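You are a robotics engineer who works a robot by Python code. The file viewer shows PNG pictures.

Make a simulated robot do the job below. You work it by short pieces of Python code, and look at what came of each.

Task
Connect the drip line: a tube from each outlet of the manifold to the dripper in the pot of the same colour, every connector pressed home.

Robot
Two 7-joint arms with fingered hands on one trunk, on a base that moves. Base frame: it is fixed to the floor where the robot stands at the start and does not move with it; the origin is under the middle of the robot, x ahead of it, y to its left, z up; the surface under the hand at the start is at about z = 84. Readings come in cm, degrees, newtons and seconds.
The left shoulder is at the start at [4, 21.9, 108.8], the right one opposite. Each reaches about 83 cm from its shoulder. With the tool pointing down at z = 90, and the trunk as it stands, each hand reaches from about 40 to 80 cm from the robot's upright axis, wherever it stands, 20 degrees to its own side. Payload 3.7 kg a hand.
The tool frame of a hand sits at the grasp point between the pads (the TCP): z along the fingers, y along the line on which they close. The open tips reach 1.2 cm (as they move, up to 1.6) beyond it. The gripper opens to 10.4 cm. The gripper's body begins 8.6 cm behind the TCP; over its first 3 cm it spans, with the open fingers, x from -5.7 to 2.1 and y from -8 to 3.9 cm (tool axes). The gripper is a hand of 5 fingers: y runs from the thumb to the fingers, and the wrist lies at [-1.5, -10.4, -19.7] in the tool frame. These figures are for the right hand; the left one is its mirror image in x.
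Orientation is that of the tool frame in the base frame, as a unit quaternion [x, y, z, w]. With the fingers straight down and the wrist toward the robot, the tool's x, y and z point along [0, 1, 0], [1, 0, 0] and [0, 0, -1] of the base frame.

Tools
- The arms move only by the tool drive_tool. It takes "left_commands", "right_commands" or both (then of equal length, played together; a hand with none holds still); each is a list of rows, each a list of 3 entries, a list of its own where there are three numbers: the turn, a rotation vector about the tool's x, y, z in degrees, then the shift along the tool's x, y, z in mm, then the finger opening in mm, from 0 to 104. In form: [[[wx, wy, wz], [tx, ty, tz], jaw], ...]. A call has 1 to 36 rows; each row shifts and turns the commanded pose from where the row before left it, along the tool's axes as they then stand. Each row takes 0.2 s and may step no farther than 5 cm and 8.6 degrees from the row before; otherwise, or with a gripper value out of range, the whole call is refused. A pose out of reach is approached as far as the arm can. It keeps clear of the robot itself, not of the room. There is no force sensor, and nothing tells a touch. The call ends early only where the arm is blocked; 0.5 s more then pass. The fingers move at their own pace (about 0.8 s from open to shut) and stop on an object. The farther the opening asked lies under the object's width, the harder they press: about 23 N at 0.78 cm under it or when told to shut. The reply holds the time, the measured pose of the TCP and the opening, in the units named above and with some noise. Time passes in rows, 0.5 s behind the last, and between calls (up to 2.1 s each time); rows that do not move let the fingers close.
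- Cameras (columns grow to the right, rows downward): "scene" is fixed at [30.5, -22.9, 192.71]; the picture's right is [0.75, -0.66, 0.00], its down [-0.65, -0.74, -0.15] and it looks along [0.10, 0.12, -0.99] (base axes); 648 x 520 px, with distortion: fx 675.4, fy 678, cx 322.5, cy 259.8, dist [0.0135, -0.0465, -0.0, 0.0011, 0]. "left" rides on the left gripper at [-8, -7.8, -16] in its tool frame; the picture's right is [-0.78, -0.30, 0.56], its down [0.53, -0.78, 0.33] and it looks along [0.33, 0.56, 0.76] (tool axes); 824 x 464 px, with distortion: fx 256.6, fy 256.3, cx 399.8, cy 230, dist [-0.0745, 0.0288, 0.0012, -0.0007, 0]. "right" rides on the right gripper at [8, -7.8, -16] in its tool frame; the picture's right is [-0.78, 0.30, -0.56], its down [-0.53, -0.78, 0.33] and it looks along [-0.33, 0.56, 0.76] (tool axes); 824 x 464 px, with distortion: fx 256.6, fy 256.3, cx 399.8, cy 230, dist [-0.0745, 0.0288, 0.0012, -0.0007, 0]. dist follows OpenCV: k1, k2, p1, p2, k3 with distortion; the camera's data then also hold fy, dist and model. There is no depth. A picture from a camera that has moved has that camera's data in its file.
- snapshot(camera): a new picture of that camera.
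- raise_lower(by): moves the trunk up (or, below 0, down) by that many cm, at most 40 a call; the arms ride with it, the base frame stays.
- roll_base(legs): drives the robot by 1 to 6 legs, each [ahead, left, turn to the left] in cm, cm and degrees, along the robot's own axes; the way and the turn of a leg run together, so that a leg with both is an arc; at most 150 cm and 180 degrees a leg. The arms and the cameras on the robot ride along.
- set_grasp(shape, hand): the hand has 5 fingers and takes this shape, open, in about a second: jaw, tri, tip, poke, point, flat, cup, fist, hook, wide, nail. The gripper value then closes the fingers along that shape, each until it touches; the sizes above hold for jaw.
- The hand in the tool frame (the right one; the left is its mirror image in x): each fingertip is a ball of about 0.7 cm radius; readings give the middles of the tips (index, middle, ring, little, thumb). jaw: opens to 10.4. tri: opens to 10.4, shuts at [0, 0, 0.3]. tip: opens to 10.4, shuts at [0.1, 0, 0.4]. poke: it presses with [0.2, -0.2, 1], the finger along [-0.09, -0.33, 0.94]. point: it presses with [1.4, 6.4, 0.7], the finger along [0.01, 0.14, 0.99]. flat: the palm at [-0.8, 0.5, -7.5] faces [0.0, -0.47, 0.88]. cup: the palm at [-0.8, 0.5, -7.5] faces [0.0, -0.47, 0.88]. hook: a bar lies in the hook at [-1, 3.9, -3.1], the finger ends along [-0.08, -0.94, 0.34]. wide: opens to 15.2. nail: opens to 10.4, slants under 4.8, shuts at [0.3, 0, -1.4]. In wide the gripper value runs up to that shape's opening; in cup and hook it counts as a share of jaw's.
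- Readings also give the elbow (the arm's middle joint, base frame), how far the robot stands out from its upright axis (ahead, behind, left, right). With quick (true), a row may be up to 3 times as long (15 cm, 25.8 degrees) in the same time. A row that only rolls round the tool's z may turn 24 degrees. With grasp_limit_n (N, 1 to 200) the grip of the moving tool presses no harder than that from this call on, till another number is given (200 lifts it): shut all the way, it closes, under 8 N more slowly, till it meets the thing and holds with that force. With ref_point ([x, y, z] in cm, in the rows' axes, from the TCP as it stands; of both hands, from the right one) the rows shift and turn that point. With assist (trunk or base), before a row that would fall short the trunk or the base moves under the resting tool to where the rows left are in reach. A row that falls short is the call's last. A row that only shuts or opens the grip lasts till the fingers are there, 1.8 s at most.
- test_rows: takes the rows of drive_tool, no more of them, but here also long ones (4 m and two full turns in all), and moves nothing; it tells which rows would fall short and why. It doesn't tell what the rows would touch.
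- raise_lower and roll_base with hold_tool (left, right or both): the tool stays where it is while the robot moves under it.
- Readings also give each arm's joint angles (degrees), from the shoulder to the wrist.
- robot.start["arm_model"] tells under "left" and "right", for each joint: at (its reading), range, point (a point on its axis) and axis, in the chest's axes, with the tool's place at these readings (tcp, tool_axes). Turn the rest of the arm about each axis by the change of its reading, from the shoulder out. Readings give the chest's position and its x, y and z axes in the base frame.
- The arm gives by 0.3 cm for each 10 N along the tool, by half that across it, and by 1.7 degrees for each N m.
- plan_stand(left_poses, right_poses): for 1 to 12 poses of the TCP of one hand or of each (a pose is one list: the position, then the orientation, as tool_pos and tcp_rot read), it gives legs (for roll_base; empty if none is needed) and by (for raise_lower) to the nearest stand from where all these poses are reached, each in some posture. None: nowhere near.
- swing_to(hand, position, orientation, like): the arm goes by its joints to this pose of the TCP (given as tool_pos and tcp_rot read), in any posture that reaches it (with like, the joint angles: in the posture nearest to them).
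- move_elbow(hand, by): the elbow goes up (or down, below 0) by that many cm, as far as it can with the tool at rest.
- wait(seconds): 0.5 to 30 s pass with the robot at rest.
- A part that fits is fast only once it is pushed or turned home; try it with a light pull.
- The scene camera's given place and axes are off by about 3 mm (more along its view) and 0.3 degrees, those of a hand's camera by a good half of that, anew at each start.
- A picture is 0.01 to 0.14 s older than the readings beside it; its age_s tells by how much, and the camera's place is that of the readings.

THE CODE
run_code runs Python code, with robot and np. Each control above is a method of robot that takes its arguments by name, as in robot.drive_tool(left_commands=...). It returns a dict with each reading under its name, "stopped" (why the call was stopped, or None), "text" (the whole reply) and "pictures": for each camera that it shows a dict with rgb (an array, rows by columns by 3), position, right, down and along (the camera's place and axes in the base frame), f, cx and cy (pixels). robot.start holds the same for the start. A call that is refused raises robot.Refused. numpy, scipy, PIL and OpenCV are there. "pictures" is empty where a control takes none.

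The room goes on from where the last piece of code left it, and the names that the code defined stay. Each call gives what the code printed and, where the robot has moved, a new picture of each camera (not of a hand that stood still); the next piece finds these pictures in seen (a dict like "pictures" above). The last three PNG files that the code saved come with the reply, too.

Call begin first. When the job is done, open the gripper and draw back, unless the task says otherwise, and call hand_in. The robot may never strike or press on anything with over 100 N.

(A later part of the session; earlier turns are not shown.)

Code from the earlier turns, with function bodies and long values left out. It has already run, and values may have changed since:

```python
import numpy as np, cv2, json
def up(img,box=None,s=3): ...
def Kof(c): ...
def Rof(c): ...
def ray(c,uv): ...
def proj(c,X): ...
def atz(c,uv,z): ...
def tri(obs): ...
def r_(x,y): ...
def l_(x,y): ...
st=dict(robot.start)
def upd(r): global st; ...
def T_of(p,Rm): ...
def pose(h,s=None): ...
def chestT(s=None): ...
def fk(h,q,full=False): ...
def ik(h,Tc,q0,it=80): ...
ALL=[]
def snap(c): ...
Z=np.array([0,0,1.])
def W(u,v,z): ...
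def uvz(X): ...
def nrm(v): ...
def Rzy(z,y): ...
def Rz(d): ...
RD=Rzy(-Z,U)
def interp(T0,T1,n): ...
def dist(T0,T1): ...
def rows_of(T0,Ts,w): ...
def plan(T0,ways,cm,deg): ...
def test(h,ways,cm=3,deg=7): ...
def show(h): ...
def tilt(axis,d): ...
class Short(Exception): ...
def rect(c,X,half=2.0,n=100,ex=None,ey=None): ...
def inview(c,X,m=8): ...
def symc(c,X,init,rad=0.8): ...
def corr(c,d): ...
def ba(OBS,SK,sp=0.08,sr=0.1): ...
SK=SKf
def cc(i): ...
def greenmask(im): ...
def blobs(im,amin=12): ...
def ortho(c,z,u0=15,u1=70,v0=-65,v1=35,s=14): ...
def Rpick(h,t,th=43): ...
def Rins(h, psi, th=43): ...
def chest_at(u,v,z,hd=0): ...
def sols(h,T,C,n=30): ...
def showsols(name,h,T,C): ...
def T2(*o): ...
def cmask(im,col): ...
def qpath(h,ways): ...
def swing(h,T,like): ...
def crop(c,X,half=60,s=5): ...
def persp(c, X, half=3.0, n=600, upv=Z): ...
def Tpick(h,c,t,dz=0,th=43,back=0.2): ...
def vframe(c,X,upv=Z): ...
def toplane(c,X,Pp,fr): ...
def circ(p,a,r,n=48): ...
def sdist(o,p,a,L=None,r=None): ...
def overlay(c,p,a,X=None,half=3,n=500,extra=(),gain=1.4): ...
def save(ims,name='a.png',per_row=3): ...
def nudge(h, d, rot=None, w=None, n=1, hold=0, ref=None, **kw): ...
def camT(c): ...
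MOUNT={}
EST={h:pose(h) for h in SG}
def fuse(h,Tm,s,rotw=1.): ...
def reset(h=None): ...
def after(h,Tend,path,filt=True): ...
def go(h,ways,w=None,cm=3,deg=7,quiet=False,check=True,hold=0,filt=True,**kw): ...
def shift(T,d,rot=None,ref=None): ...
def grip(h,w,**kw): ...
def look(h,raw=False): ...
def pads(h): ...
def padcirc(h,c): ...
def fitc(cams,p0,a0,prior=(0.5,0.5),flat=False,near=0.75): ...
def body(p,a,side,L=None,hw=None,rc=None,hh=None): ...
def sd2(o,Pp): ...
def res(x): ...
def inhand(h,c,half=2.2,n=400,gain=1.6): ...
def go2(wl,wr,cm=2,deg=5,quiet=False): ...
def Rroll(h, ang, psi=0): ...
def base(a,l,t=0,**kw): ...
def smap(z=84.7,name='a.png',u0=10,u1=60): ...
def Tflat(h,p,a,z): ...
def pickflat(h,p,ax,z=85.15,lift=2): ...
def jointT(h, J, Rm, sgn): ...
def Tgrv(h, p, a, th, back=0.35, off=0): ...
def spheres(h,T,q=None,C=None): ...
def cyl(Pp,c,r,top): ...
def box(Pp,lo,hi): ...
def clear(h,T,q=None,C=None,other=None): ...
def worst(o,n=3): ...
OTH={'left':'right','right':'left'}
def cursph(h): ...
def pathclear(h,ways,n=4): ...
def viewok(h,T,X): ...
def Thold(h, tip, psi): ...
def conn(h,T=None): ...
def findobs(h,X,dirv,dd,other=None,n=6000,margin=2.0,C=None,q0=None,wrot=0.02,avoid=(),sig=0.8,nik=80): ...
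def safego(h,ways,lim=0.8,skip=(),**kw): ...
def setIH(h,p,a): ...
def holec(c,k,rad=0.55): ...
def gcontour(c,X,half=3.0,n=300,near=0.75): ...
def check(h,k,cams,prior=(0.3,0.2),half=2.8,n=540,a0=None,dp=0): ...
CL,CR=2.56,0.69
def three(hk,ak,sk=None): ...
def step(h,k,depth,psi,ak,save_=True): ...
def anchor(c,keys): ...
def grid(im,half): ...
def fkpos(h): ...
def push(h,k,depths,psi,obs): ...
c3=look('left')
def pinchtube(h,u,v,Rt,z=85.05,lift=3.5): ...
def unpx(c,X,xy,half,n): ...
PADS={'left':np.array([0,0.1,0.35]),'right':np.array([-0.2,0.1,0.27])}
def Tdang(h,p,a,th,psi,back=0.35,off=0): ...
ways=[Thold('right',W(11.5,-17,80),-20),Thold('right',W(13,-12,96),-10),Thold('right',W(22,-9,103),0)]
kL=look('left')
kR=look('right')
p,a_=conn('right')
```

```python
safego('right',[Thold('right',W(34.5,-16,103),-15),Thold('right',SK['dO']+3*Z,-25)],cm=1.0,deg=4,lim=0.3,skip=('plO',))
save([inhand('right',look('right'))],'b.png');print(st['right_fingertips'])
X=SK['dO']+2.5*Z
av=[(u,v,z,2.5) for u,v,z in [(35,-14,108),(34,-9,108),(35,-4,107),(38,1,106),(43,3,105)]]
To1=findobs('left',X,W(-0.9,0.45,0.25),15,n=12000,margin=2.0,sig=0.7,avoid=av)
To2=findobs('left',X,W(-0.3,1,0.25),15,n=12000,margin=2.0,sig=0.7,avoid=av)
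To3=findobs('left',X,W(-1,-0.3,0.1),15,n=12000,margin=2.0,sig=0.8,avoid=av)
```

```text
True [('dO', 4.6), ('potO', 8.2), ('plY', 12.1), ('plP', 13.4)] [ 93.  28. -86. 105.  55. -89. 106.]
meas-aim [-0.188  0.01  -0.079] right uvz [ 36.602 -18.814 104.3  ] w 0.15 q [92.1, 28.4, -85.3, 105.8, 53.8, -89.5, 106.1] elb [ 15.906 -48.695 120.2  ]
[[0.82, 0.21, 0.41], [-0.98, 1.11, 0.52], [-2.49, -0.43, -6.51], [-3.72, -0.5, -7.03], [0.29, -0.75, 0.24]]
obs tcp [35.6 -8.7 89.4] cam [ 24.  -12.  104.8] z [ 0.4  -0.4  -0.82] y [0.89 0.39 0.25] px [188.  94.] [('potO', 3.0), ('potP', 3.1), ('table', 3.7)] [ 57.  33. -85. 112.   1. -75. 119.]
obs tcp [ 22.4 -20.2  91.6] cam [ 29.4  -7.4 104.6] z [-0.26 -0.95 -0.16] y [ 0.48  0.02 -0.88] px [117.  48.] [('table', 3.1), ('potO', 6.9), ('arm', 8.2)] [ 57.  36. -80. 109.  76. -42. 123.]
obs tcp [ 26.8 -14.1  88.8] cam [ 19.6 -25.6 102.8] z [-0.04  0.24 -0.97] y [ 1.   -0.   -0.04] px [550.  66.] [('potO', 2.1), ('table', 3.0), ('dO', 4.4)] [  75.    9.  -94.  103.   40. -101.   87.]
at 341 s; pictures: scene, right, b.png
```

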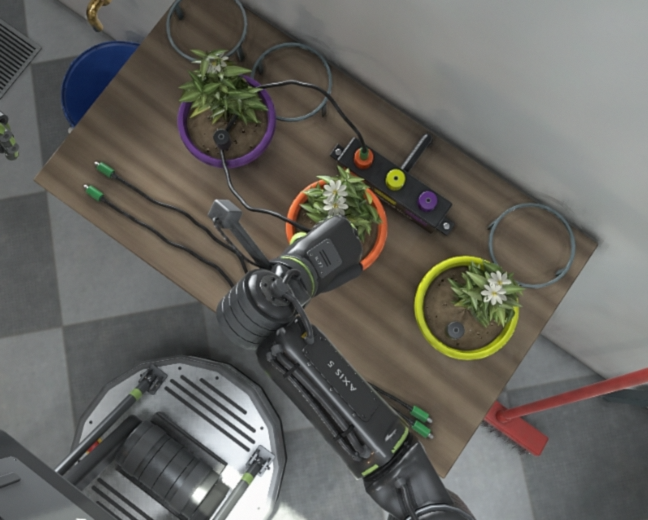

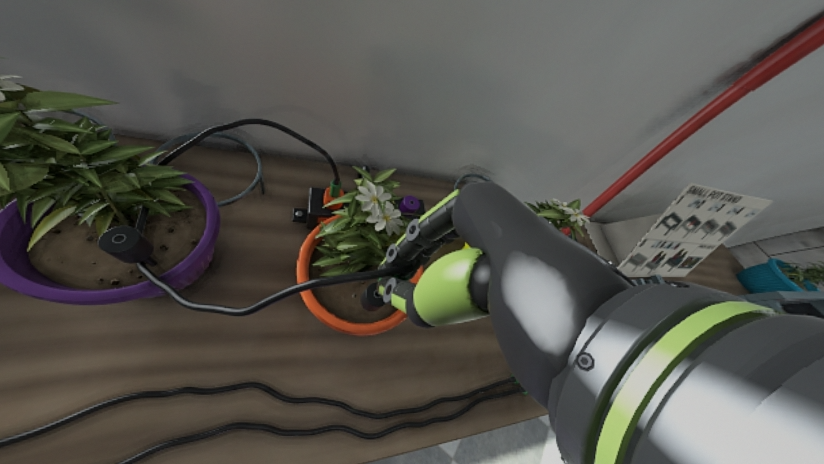

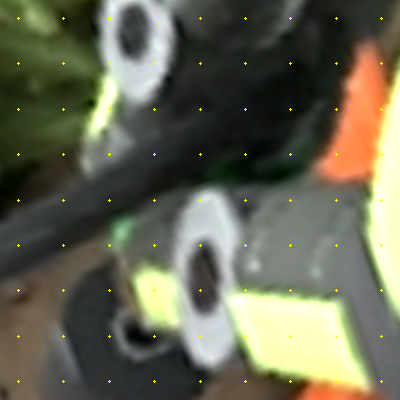

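```python
safego('left',[T_of(W(20,0,104),Rroll('left',10)),shift(To3,W(-2,4,4)),To3],w=12,lim=1.5)
c3=look('left')
safego('left',[shift(To2,W(-3,0,1)),To2],lim=1.5)
c2=look('left')
p,a_=conn('right')
save([overlay(c,p,a_,X=SK['dO']+3*Z,half=4.5,n=800,gain=1.3,extra=[circ(SK['dO'],Z,0.3),circ(SK['dO'],Z,1.15)]) for c in (c3,c2)])
```

```text
False [('potO', 2.1), ('table', 3.0), ('arm', 3.8), ('dO', 4.4)] [  77.    9.  -96.  103.   41. -100.   89.]
Traceback (most recent call last):
  File "code84", line 2, in <module>
    safego('left',[T_of(W(20,0,104),Rroll('left',10)),shift(To3,W(-2,4,4)),To3],w=12,lim=1.5)
    ~~~~~~^^^^^^^^^^^^^^^^^^^^^^^^^^^^^^^^^^^^^^^^^^^^^^^^^^^^^^^^^^^^^^^^^^^^^^^^^^^^^^^^^^^
  File "code56", line 4, in safego
    if not ok or w_[0][1]<lim: raise Short('model says no')
                               ^^^^^^^^^^^^^^^^^^^^^^^^^^^^
Short: model says no
at 341 s; pictures: none, as the robot has not moved
```

```python
def safego(h,ways,lim=0.8,skip=(),**kw):
    ok,w_,q=pathclear(h,ways,8);w_=[x for x in w_ if x[0] not in skip];print(ok,w_[:4],q)
    if w_[0][1]<lim: raise Short('model says no')
    return go(h,ways,**kw)
safego('left',[T_of(W(24,8,102),Rroll('left',15)),T_of(W(26,-6,93),Rroll('left',10)),To3],w=12,lim=1.5)
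c3=look('left')
safego('left',[shift(To2,W(-3,0,1)),To2],lim=1.5)
c2=look('left')
p,a_=conn('right')
save([overlay(c,p,a_,X=SK['dO']+3*Z,half=4.5,n=800,gain=1.3,extra=[circ(SK['dO'],Z,0.3),circ(SK['dO'],Z,1.15)]) for c in (c3,c2)])
```

```text
True [('potO', 2.1), ('table', 3.0), ('dO', 4.4), ('arm', 4.5)] [  74.    9.  -93.  103.   39. -102.   87.]
meas-aim [ 0.081  0.135 -0.052] left uvz [ 26.929 -13.933  88.76 ] w 1.2 q [74.1, 10.2, -93.0, 104.1, 38.8, -102.0, 86.4] elb [ 17.572  12.159 110.47 ]
True [('arm', 0.5), ('potO', 2.1), ('table', 3.1), ('dO', 4.5)] [ 37.  29. -54. 109.  69. -60. 116.]
Traceback (most recent call last):
  File "code85", line 8, in <module>
    safego('left',[shift(To2,W(-3,0,1)),To2],lim=1.5)
    ~~~~~~^^^^^^^^^^^^^^^^^^^^^^^^^^^^^^^^^^^^^^^^^^^
  File "code85", line 4, in safego
    if w_[0][1]<lim: raise Short('model says no')
                     ^^^^^^^^^^^^^^^^^^^^^^^^^^^^
Short: model says no
at 345 s; pictures: scene, left
```

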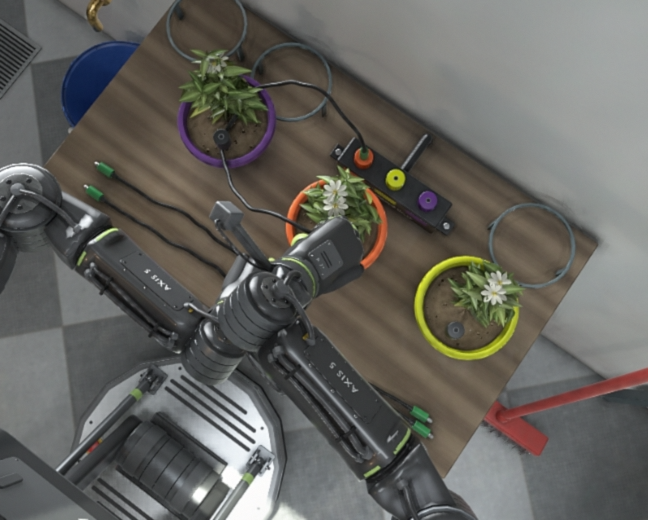

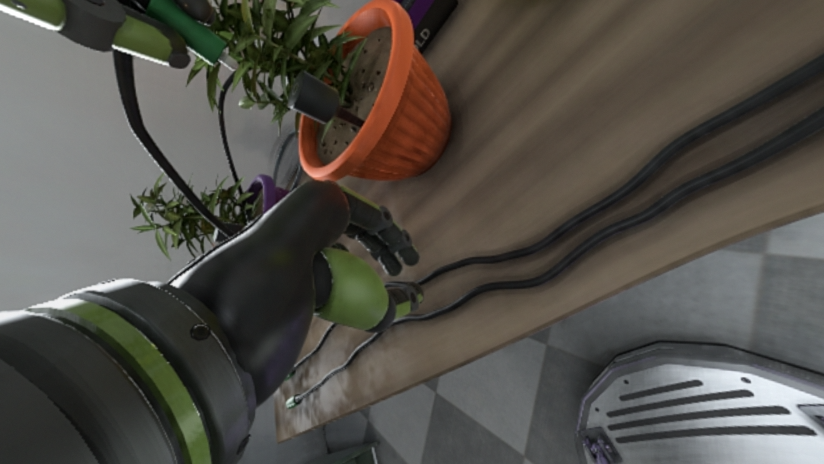

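```python
via=T_of(W(23,-6,92),Rroll('left',25))
safego('left',[via,shift(To2,W(-1,4,0)),To2],lim=1.5)
c2=look('left')
p,a_=conn('right')
p1,a1,q=fitc([c3,c2],p,a_,prior=(0.5,0.4),near=1.0);print(uvz(p1-p),uvz(a1),q)
save([overlay(c,p1,a1,X=SK['dO']+3*Z,half=4.5,n=800,gain=1.5,extra=[circ(SK['dO'],Z,0.3),circ(SK['dO'],Z,1.15)]) for c in (c3,c2)])
```

```text
True [('table', 3.1), ('potO', 3.1), ('arm', 5.2), ('dO', 5.6)] [ 51.  35. -72. 109.  74. -46. 121.]
meas-aim [-0.005  0.21  -0.092] left uvz [ 22.383 -19.963  91.48 ] w 1.2 q [50.1, 35.6, -72.1, 109.7, 73.6, -46.6, 121.3] elb [  8.25  25.68 102.34]
[ 0.372 -0.139 -0.119] [ 0.053  0.239 -0.97 ] [0.046, 0.047]
at 350 s; pictures: scene, left, a.png
```

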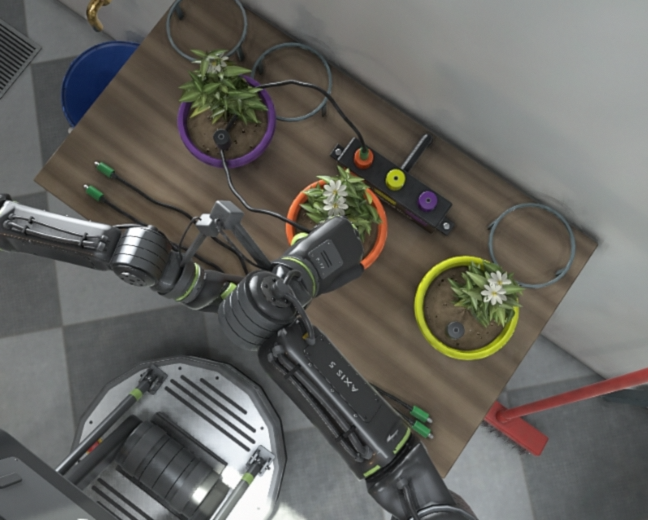

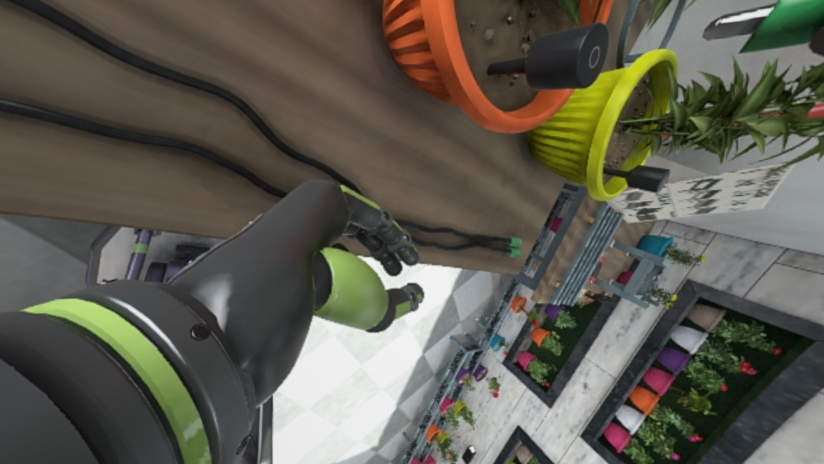

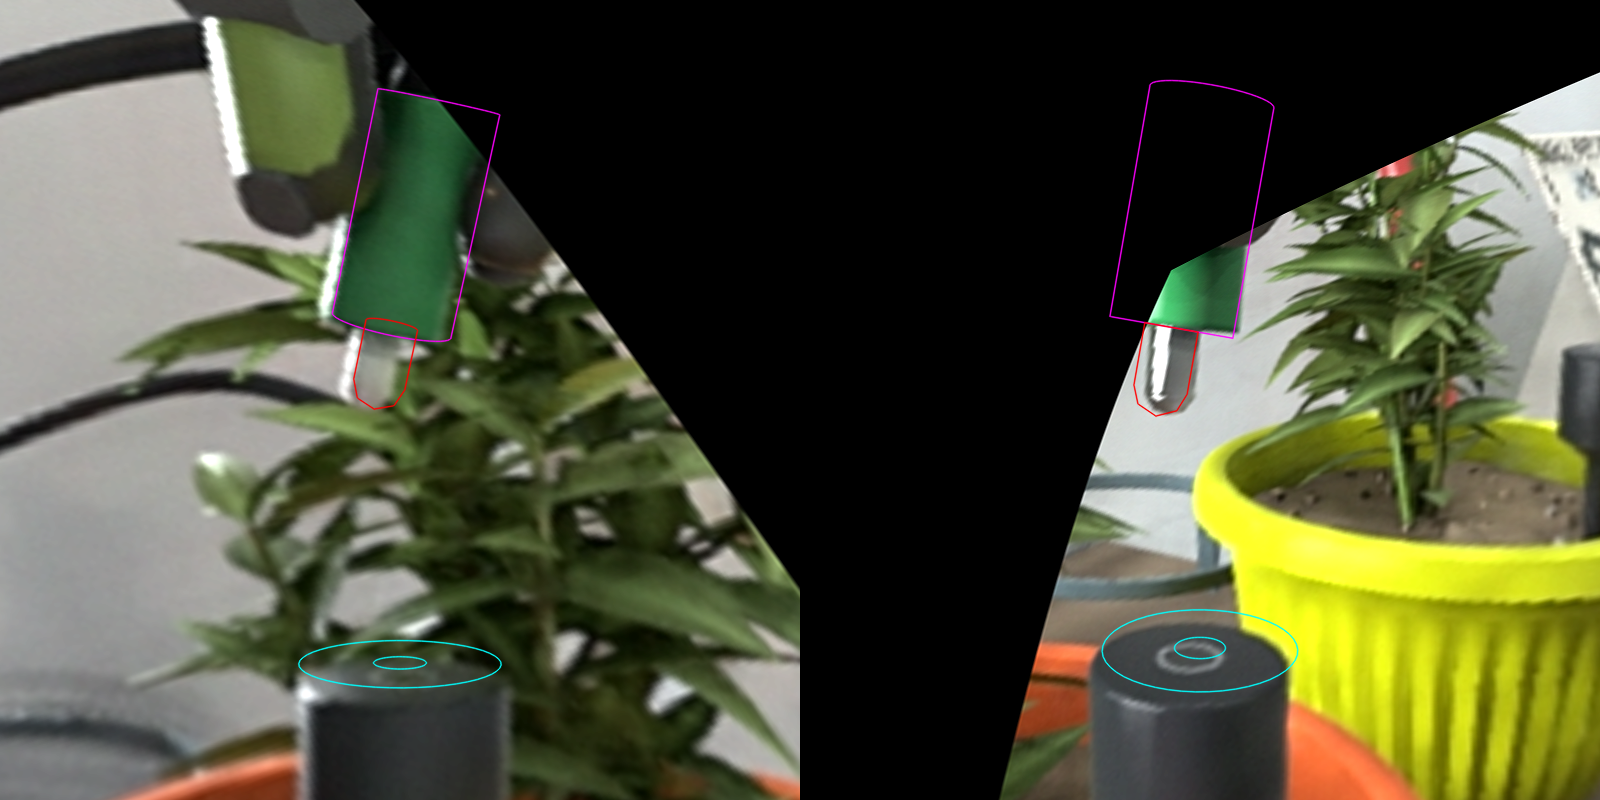

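```python
def anchor_px(c,k,X,xy,half,n):
    o,d=ray(c,unpx(c,X,xy,half,n));v=SK[k]-o;off=v-d*(v@d);c=dict(c);c['position']=c['position']+off;return c,off
def pick2(k,X,half,n,views):
    # views: (cam, hole px, tip-end px, a second px higher up on the axis)
    cs=[];N=[];obs=[]
    for c,hp,tp,up_ in views:
        uvt,uvu=unpx(c,X,tp,half,n),unpx(c,X,up_,half,n);c2_,off=anchor_px(c,k,X,hp,half,n);obs.append((c2_,uvt))
        N.append(np.cross(ray(c2_,uvt)[1],ray(c2_,uvu)[1]))
    tip,e=tri(obs);a=nrm(np.cross(nrm(N[0]),nrm(N[1])));a*=-np.sign(a[2])
    print('tip-socket',uvz(tip-SK[k]),'axis',uvz(a),np.round(e,2));return tip-a*(CL/2+1.0),a
Xv=SK['dO']+3*Z
p1,a1=pick2('dO',Xv,4.5,800,[(c3,(403,675),(369,404),(407,228)),(c2,(390,657),(368,414),(384,248))])
setIH('right',p1,a1)
print(pathclear('right',Thold('right',SK['dO']+1.0*Z,-25)))
go('right',[Thold('right',SK['dO']+2.5*Z,-25),Thold('right',SK['dO']+0.8*Z,-25)],cm=0.6,deg=3)
c2=look('left');Xv=SK['dO']+1.5*Z
def ov(c,h,k,Xv,half=3,n=800,gain=1.5):
    p,a_=conn(h);return overlay(c,p,a_,X=Xv,half=half,n=n,gain=gain,extra=[circ(SK[k],Z,0.35),circ(SK[k],Z,1.15 if k[0]=='d' else 1.4)])
save([ov(c2,'right','dO',Xv)]);print(st['right_fingertips'])
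```

```text
tip-socket [0.006 0.42  3.055] axis [-0.025  0.217 -0.976] [0.02 0.02]
IH (array([-0.235,  0.351,  0.561]), array([-0.077, -0.117,  0.99 ])) theta 4.4478338837788485
(True, [('plO', -1.4), ('dO', 2.6), ('potO', 6.1), ('arm', 6.3)], array([ 94.,  21., -93., 103.,  50., -96., 106.]))
meas-aim [-0.017  0.114  0.028] right uvz [ 36.508 -18.483 102.05 ] w 0.15 q [93.7, 20.9, -92.0, 102.6, 50.0, -96.9, 105.9] elb [ 17.255 -44.649 121.14 ]
[[0.8, 0.07, 0.29], [-0.98, 1.11, 0.52], [-2.49, -0.43, -6.51], [-3.72, -0.5, -7.03], [0.29, -0.75, 0.24]]
at 351 s; pictures: scene, right, a.png
```

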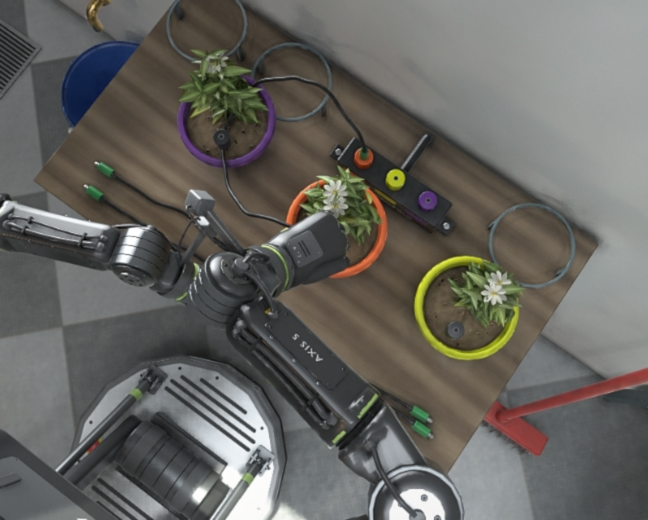

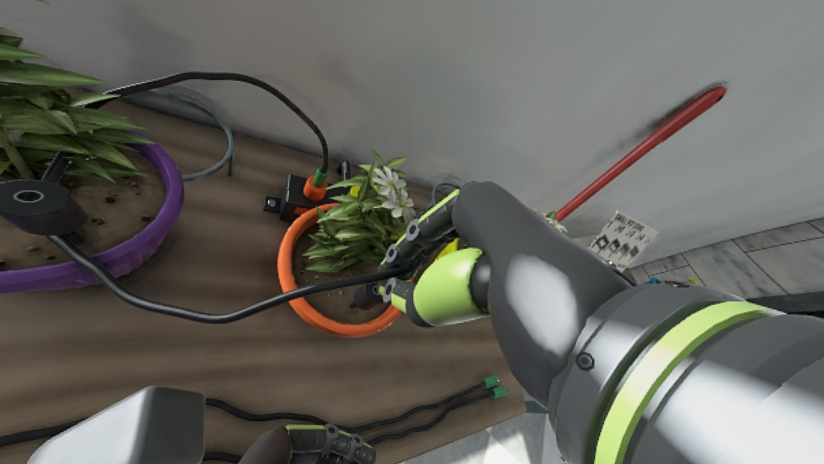

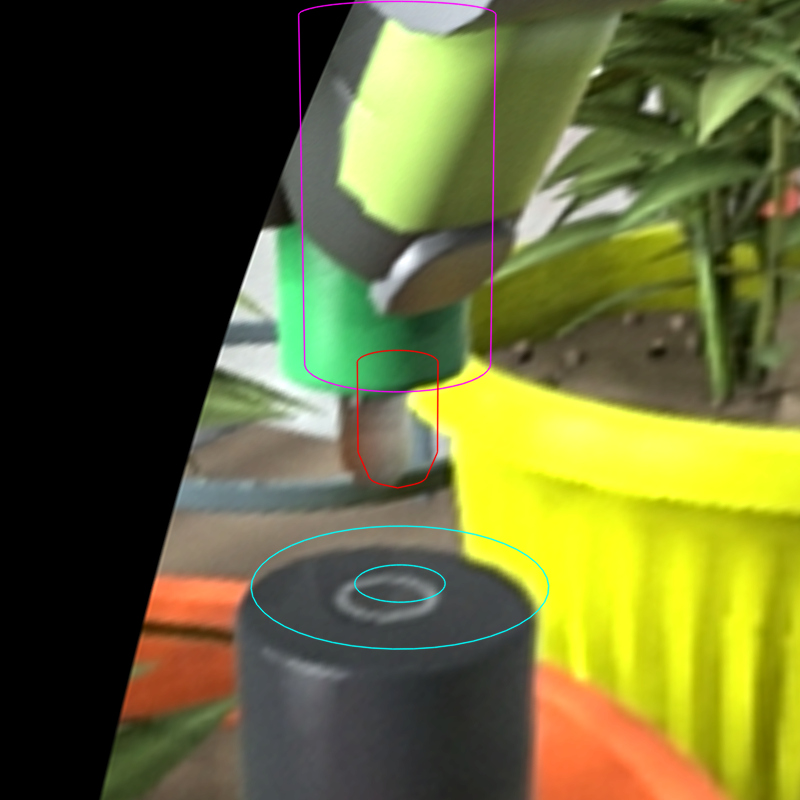

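```python
To3b=shift(To3,W(-1,0,0))
safego('left',[shift(To2,W(-1,4,0)),via,To3b],lim=1.0)
c3=look('left');c2=look('left') if False else c2
save([ov(c3,'right','dO',Xv),ov(c2,'right','dO',Xv)]);print(st['right_fingertips'])
```

```text
True [('arm', 2.1), ('table', 3.0), ('potO', 3.1), ('dO', 5.3)] [  73.    9.  -93.  105.   38. -104.   88.]
meas-aim [-0.035 -0.14  -0.032] left uvz [ 25.813 -14.208  88.78 ] w 1.2 q [73.9, 9.6, -93.7, 105.6, 38.8, -103.3, 88.3] elb [ 17.447  11.983 110.28 ]
[[0.8, 0.07, 0.29], [-0.98, 1.11, 0.52], [-2.49, -0.43, -6.51], [-3.72, -0.5, -7.03], [0.29, -0.75, 0.24]]
at 356 s; pictures: scene, left, a.png
```

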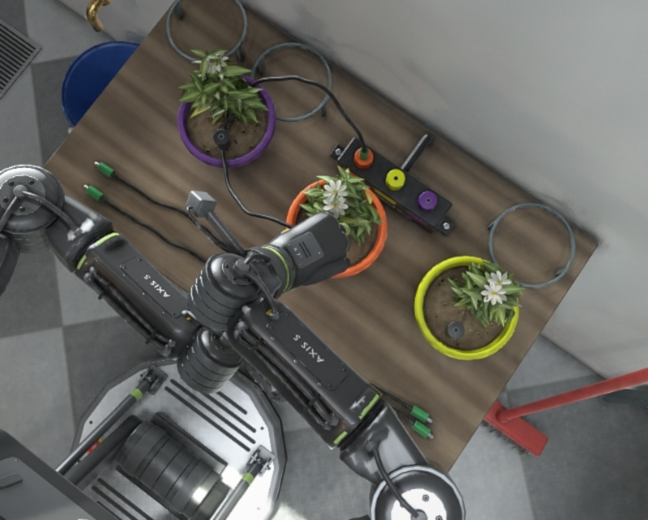

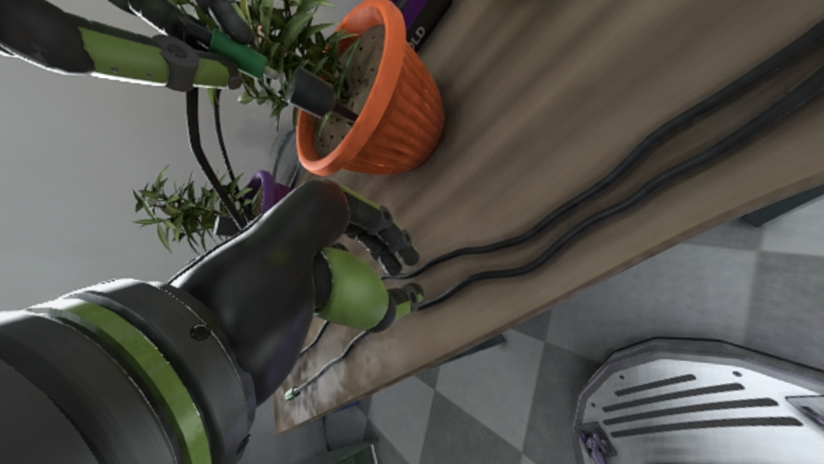

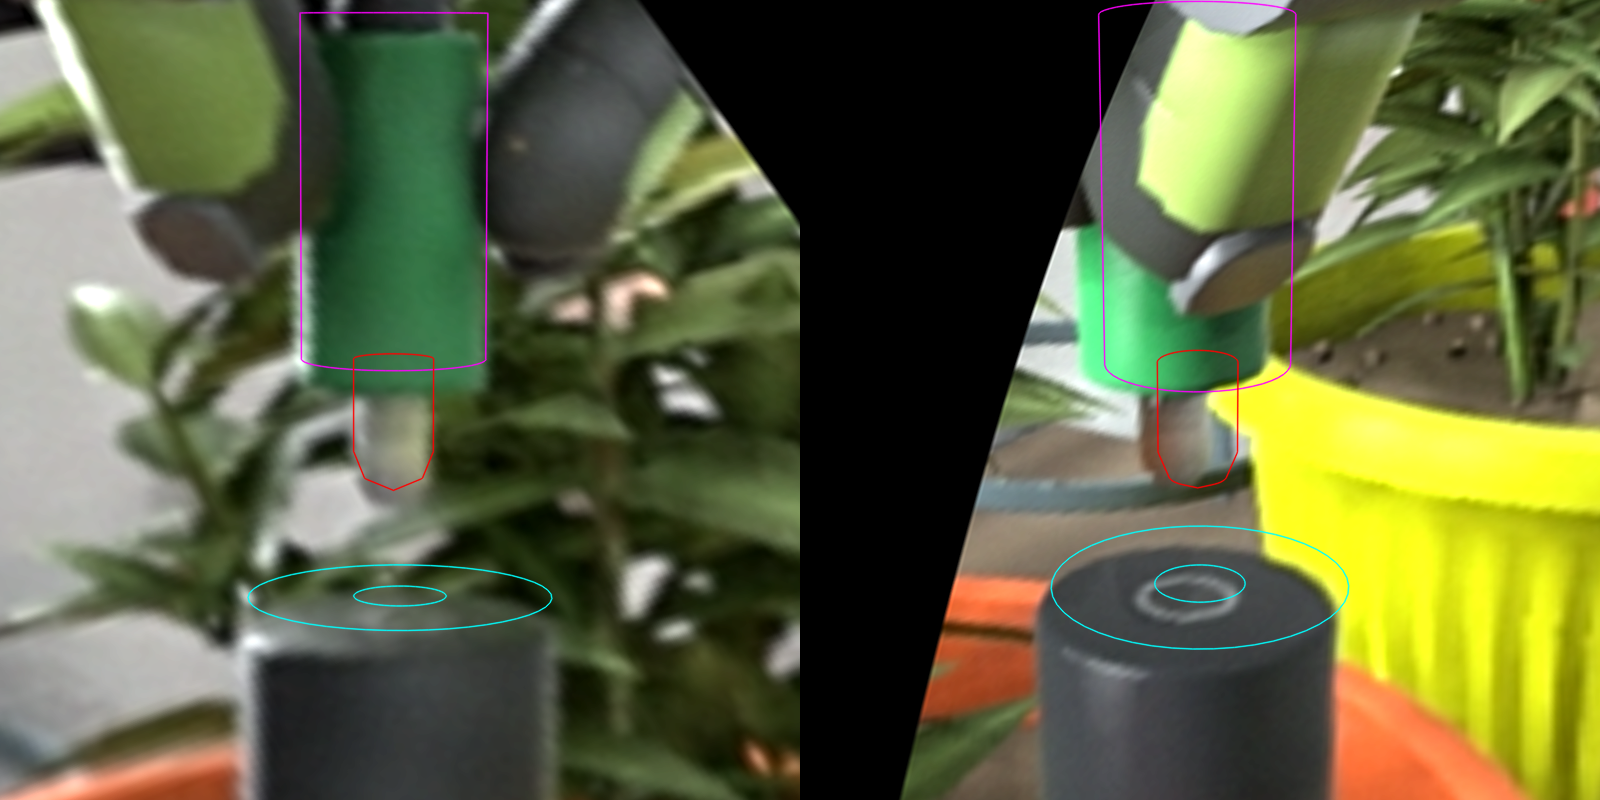

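```python
p1,a1=pick2('dO',Xv,3,800,[(c3,(398,620),(394,508),(393,120)),(c2,(387,598),(377,492),(373,230))])
setIH('right',p1,a1)
def push(h,k,depths,psi,obs,half=2.6):
    top=[]
    for d in depths:
        T=Thold(h,SK[k]-d*Z,psi);go(h,T,cm=0.2,deg=2,filt=False,quiet=True,check=False)
        c1=snap(OTH[h]);c3_=look(h);camz=ALL[-1]['position'][2]-(T@MOUNT[h])[2,3]
        e=uvz(pose(h)[:3,3]-T[:3,3]);f=st[h+'_fingertips'];print('aim %.2f'%d,'give',e.round(2),'cam give %.2f'%camz,'hand depth %.2f'%(d-(e[2]+camz)/2),'fk',fkpos(h).round(2),f[0],f[1],f[4])
        top.append(grid(overlay(dict(obs,rgb=c1['rgb']),None,None,X=SK[k]+1.2*Z,half=half,n=420,gain=1.7),half))
    save(top,per_row=4)
push('right','dO',[-0.25,0.15,0.45],-25,c3)
```

```text
tip-socket [0.056 0.047 0.866] axis [-0.009 -0.006 -1.   ] [0.02 0.02]
IH (array([-0.184,  0.427,  0.518]), array([-0.086, -0.121,  0.989])) theta 4.978567258961243
aim -0.25 give [-0.07  0.01  0.07] cam give -0.04 hand depth -0.27 fk [ 36.36 -18.56 101.51] [0.8, 0.07, 0.29] [-0.98, 1.11, 0.52] [0.29, -0.75, 0.24]
aim 0.15 give [ 0.21 -0.08  0.06] cam give -0.07 hand depth 0.15 fk [ 36.43 -18.62 101.18] [0.8, 0.07, 0.29] [-0.98, 1.11, 0.52] [0.29, -0.75, 0.24]
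aim 0.45 give [ 0.01 -0.01  0.17] cam give 0.10 hand depth 0.31 fk [ 36.42 -18.66 101.09] [0.8, 0.07, 0.29] [-0.98, 1.11, 0.52] [0.29, -0.75, 0.24]
at 359 s; pictures: scene, right, a.png
```

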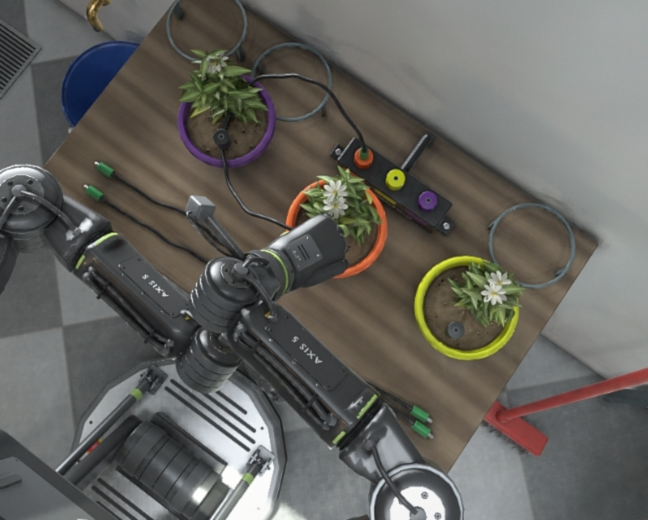

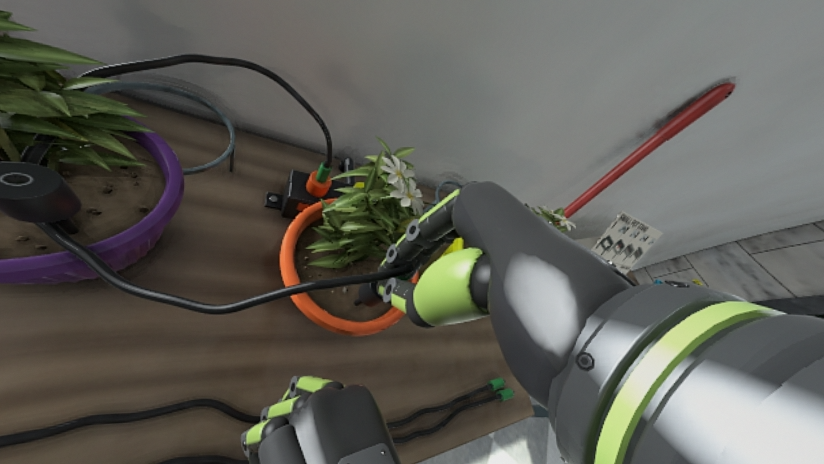

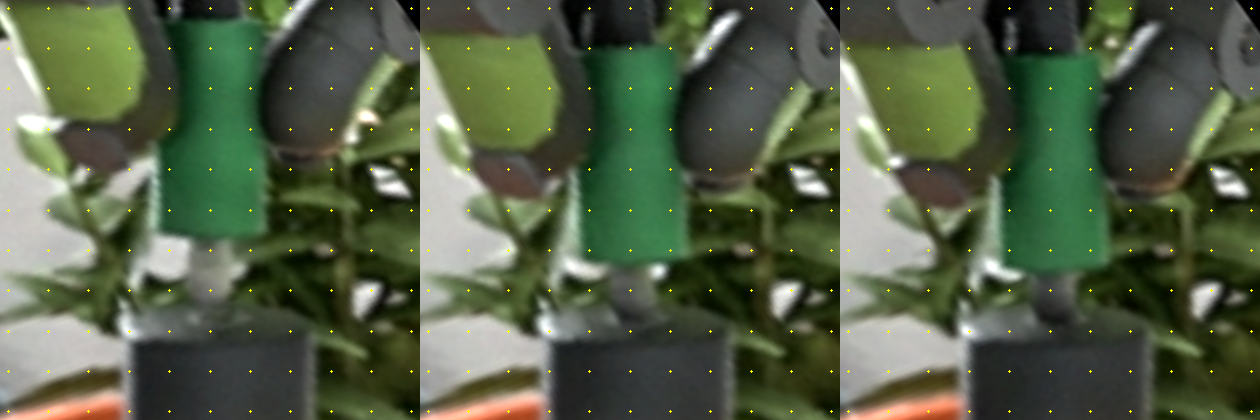

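```python
grip('right',0,grasp_limit_n=20)
push('right','dO',[0.8,1.15,1.5],-25,c3)
```

```text
right width 0.19 tips [0.88, 0.07, 0.25] [0.45, -0.44, 0.11]
aim 0.80 give [0.09 0.03 0.4 ] cam give 0.30 hand depth 0.45 fk [ 36.13 -18.59 100.88] [0.85, 0.15, 0.25] [-1.41, 0.6, 0.34] [0.45, -0.44, 0.11]
aim 1.15 give [-0.03 -0.02  0.62] cam give 0.41 hand depth 0.63 fk [ 36.19 -18.72 100.75] [0.84, 0.32, 0.3] [-1.29, 0.63, 0.29] [0.62, -0.31, 0.0]
aim 1.50 give [-0.05 -0.1   0.77] cam give 0.65 hand depth 0.79 fk [ 36.34 -18.7  100.54] [0.84, 0.32, 0.3] [-1.15, 0.68, 0.4] [0.7, -0.45, 0.09]
at 362 s; pictures: scene, right, a.png
```

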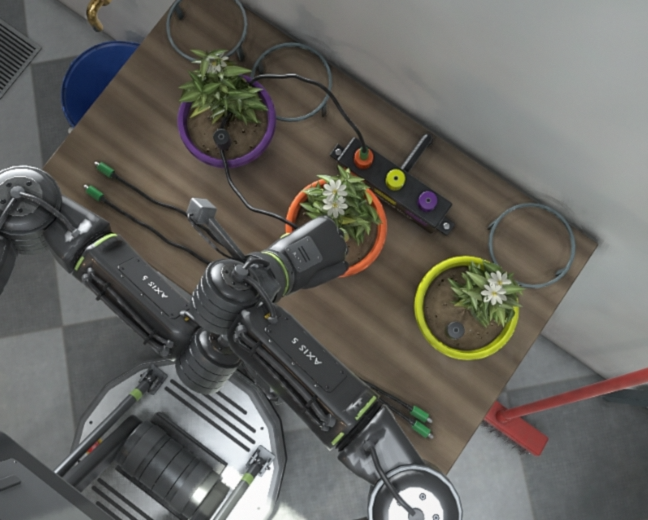

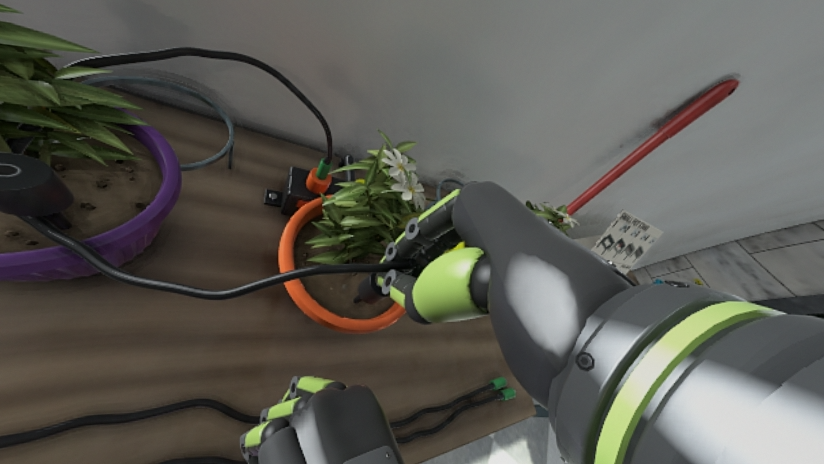

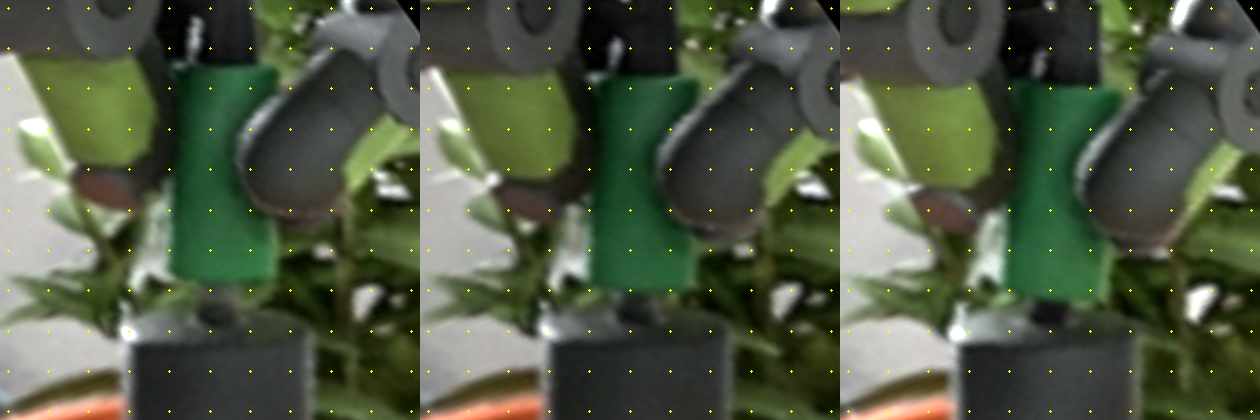

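```python
push('right','dO',[1.8,2.1,1.6,1.2],-25,c3)
```

```text
aim 1.80 give [ 0.13 -0.06  0.7 ] cam give 0.63 hand depth 1.13 fk [ 36.38 -18.64 100.24] [0.84, 0.32, 0.3] [-1.2, 0.61, 0.4] [0.7, -0.45, 0.09]
aim 2.10 give [ 0.08 -0.05  0.97] cam give 0.77 hand depth 1.23 fk [ 36.31 -18.64 100.13] [0.84, 0.32, 0.3] [-1.19, 0.68, 0.38] [0.7, -0.45, 0.09]
aim 1.60 give [ 0.09 -0.05  0.49] cam give 0.40 hand depth 1.15 fk [ 36.27 -18.69 100.15] [0.84, 0.32, 0.3] [-1.19, 0.68, 0.38] [0.7, -0.45, 0.09]
aim 1.20 give [-0.04 -0.06  0.18] cam give 0.10 hand depth 1.06 fk [ 36.25 -18.56 100.23] [0.84, 0.32, 0.3] [-1.19, 0.68, 0.38] [0.68, -0.27, -0.01]
at 365 s; pictures: scene, right, a.png
```

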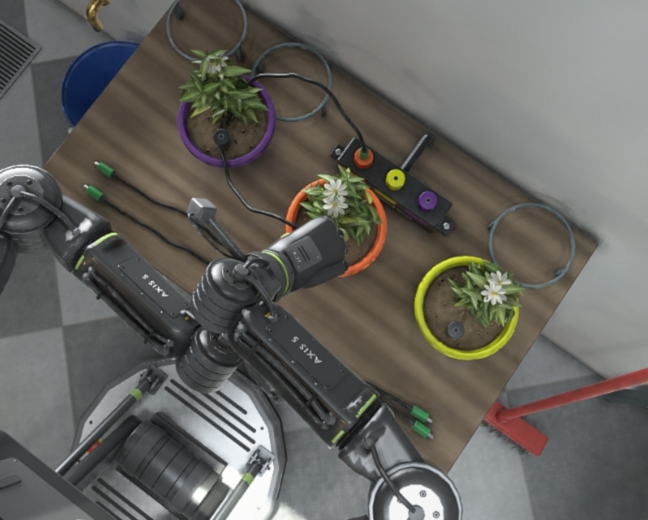

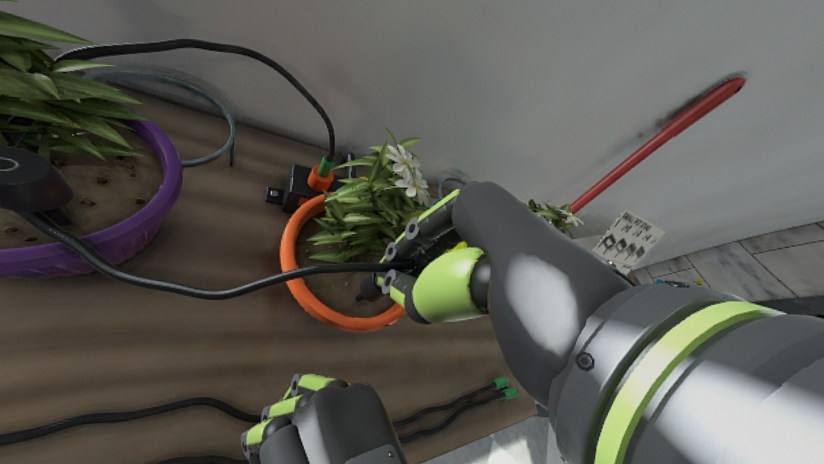

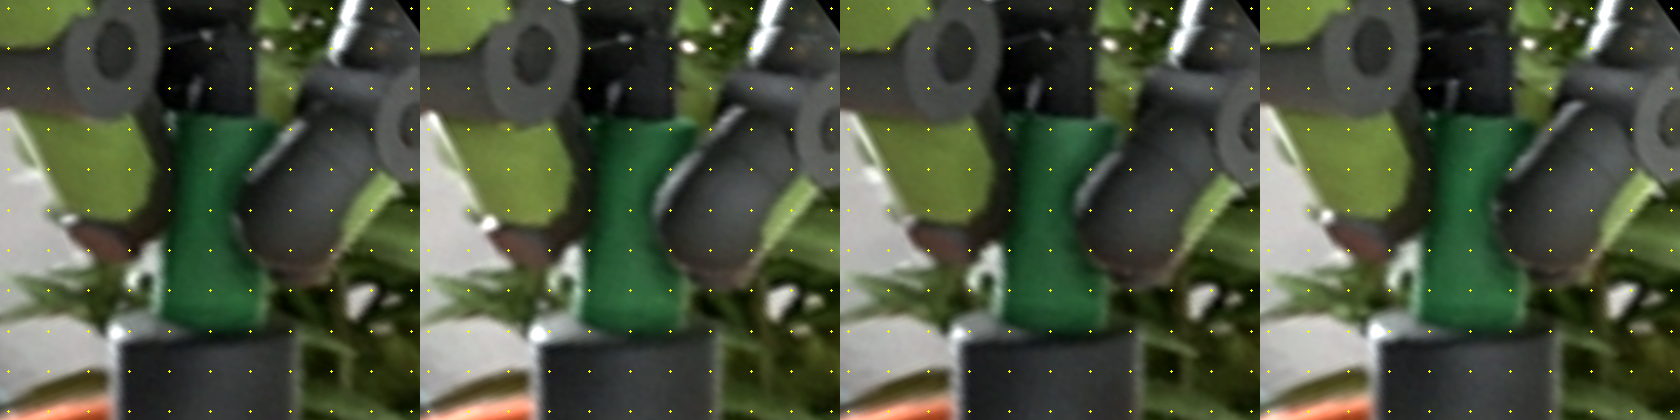

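```python
push('right','dO',[0.85,1.9,1.15],-25,c3)
grip('right',24,grasp_limit_n=200);upd(robot.wait(seconds=0.5))
c1=look('left')
save([grid(overlay(c1,None,None,X=SK['dO']+1.2*Z,half=3.5,n=700,gain=1.6),3.5)],'b.png')
```

```text
aim 0.85 give [ 0.09  0.   -0.13] cam give -0.25 hand depth 1.04 fk [ 36.31 -18.53 100.38] [0.84, 0.32, 0.3] [-1.19, 0.68, 0.38] [0.68, -0.27, -0.01]
aim 1.90 give [0.06 0.09 0.79] cam give 0.68 hand depth 1.16 fk [ 36.39 -18.42 100.23] [1.04, 0.47, 0.37] [-1.06, 0.48, 0.54] [1.0, -0.13, 0.15]
aim 1.15 give [0.05 0.08 0.09] cam give 0.07 hand depth 1.07 fk [ 36.31 -18.39 100.28] [1.04, 0.47, 0.37] [-1.06, 0.48, 0.54] [1.0, -0.13, 0.15]
right width 2.44 tips [0.94, 2.01, 0.37] [-0.02, -2.0, 0.25]
at 370 s; pictures: scene, right, a.png, b.png
```

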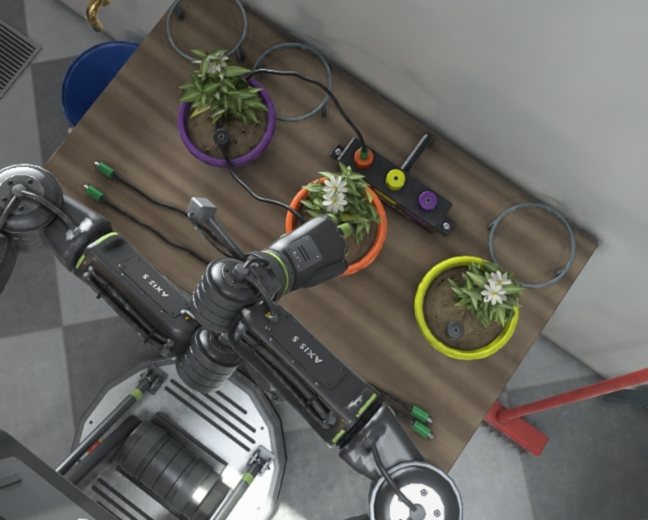

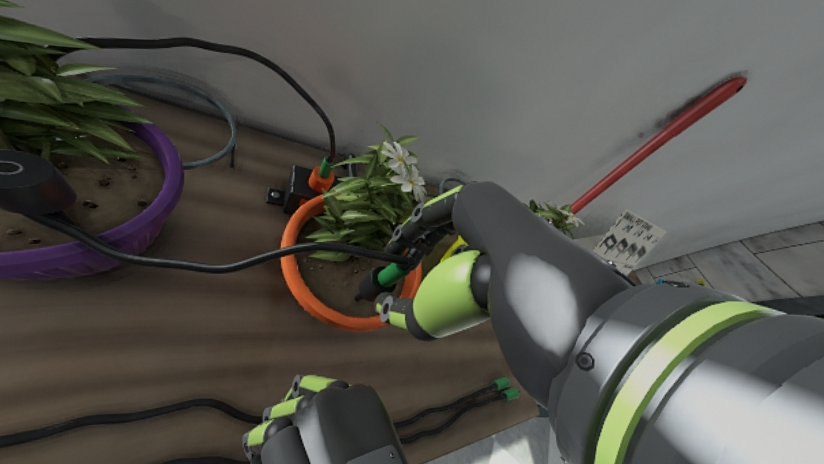

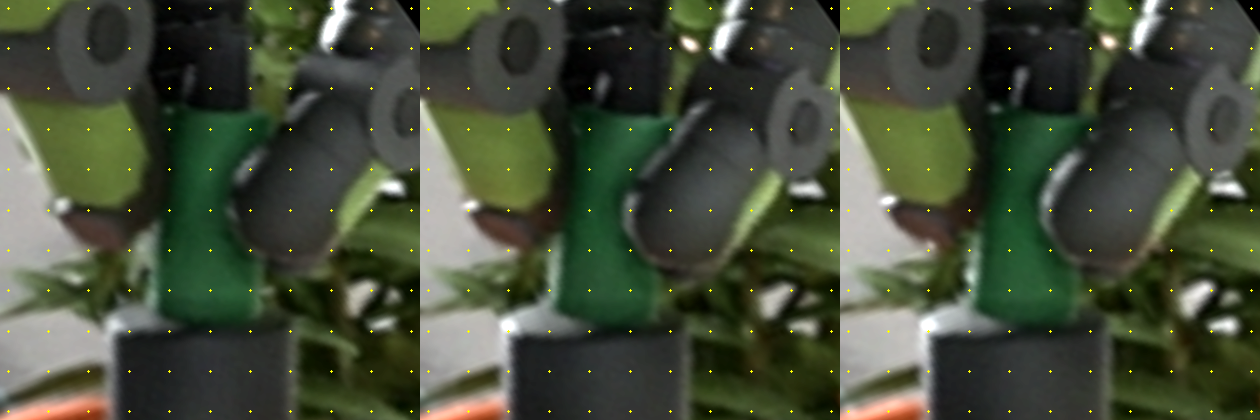

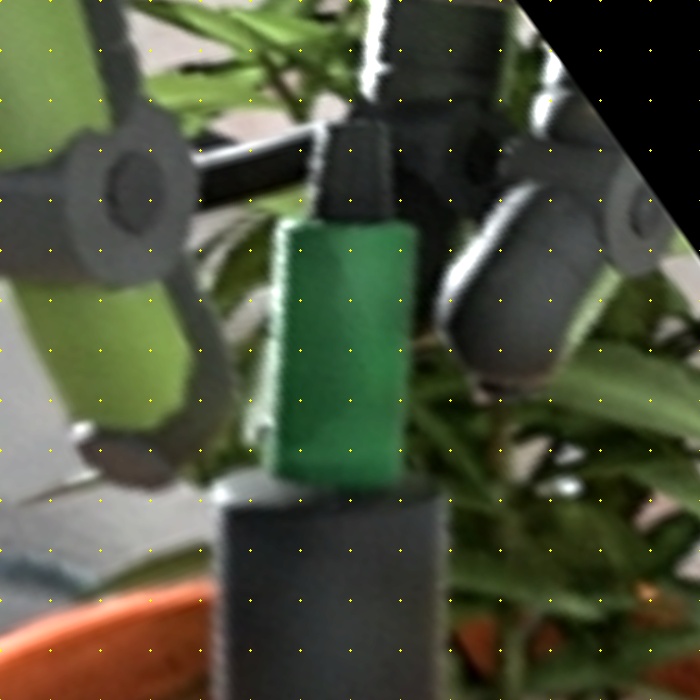

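```python
Tn=EST['right'].copy();xd=nrm(Tn[:3,0]*[1,1,0])
safego('right',[shift(Tn,-1.5*xd+1.5*Z),shift(Tn,-4*xd+6*Z),T_of(W(30,-38,112),RD)],cm=1.2,skip=('plO','dO'),lim=0.5)
c1=look('left')
save([grid(overlay(c1,None,None,X=SK['dO']+1.2*Z,half=3.5,n=700,gain=1.6),3.5)],'b.png')
safego('left',[T_of(W(23,-4,93),Rroll('left',10)),T_of(W(22,14,100),Rroll('left',10)),T_of(W(24,24,108),Rroll('left',10))],w=30)
s_=smap()
```

```text
True [('arm', 0.8), ('potO', 4.7), ('plY', 8.2), ('dY', 12.8)] [104.  62. -81. 118.  75. -84.  55.]
meas-aim [-0.044  0.134  0.14 ] right uvz [ 29.956 -37.866 112.14 ] w 2.36 q [104.2, 62.0, -81.3, 118.1, 75.1, -84.7, 55.7] elb [  3.152 -62.288 123.62 ]
True [('table', 3.7), ('potO', 4.2), ('dO', 6.6), ('plO', 8.0)] [ 85.  93. -70. 119.  88. -66.  32.]
meas-aim [-0.081 -0.022  0.03 ] left uvz [ 23.919  23.978 108.03 ] w 2.95 q [82.1, 93.0, -65.7, 120.0, 88.6, -67.0, 32.1] elb [-12.65   40.294 120.01 ]
at 379 s; pictures: scene, right, left, b.png, a.png
```

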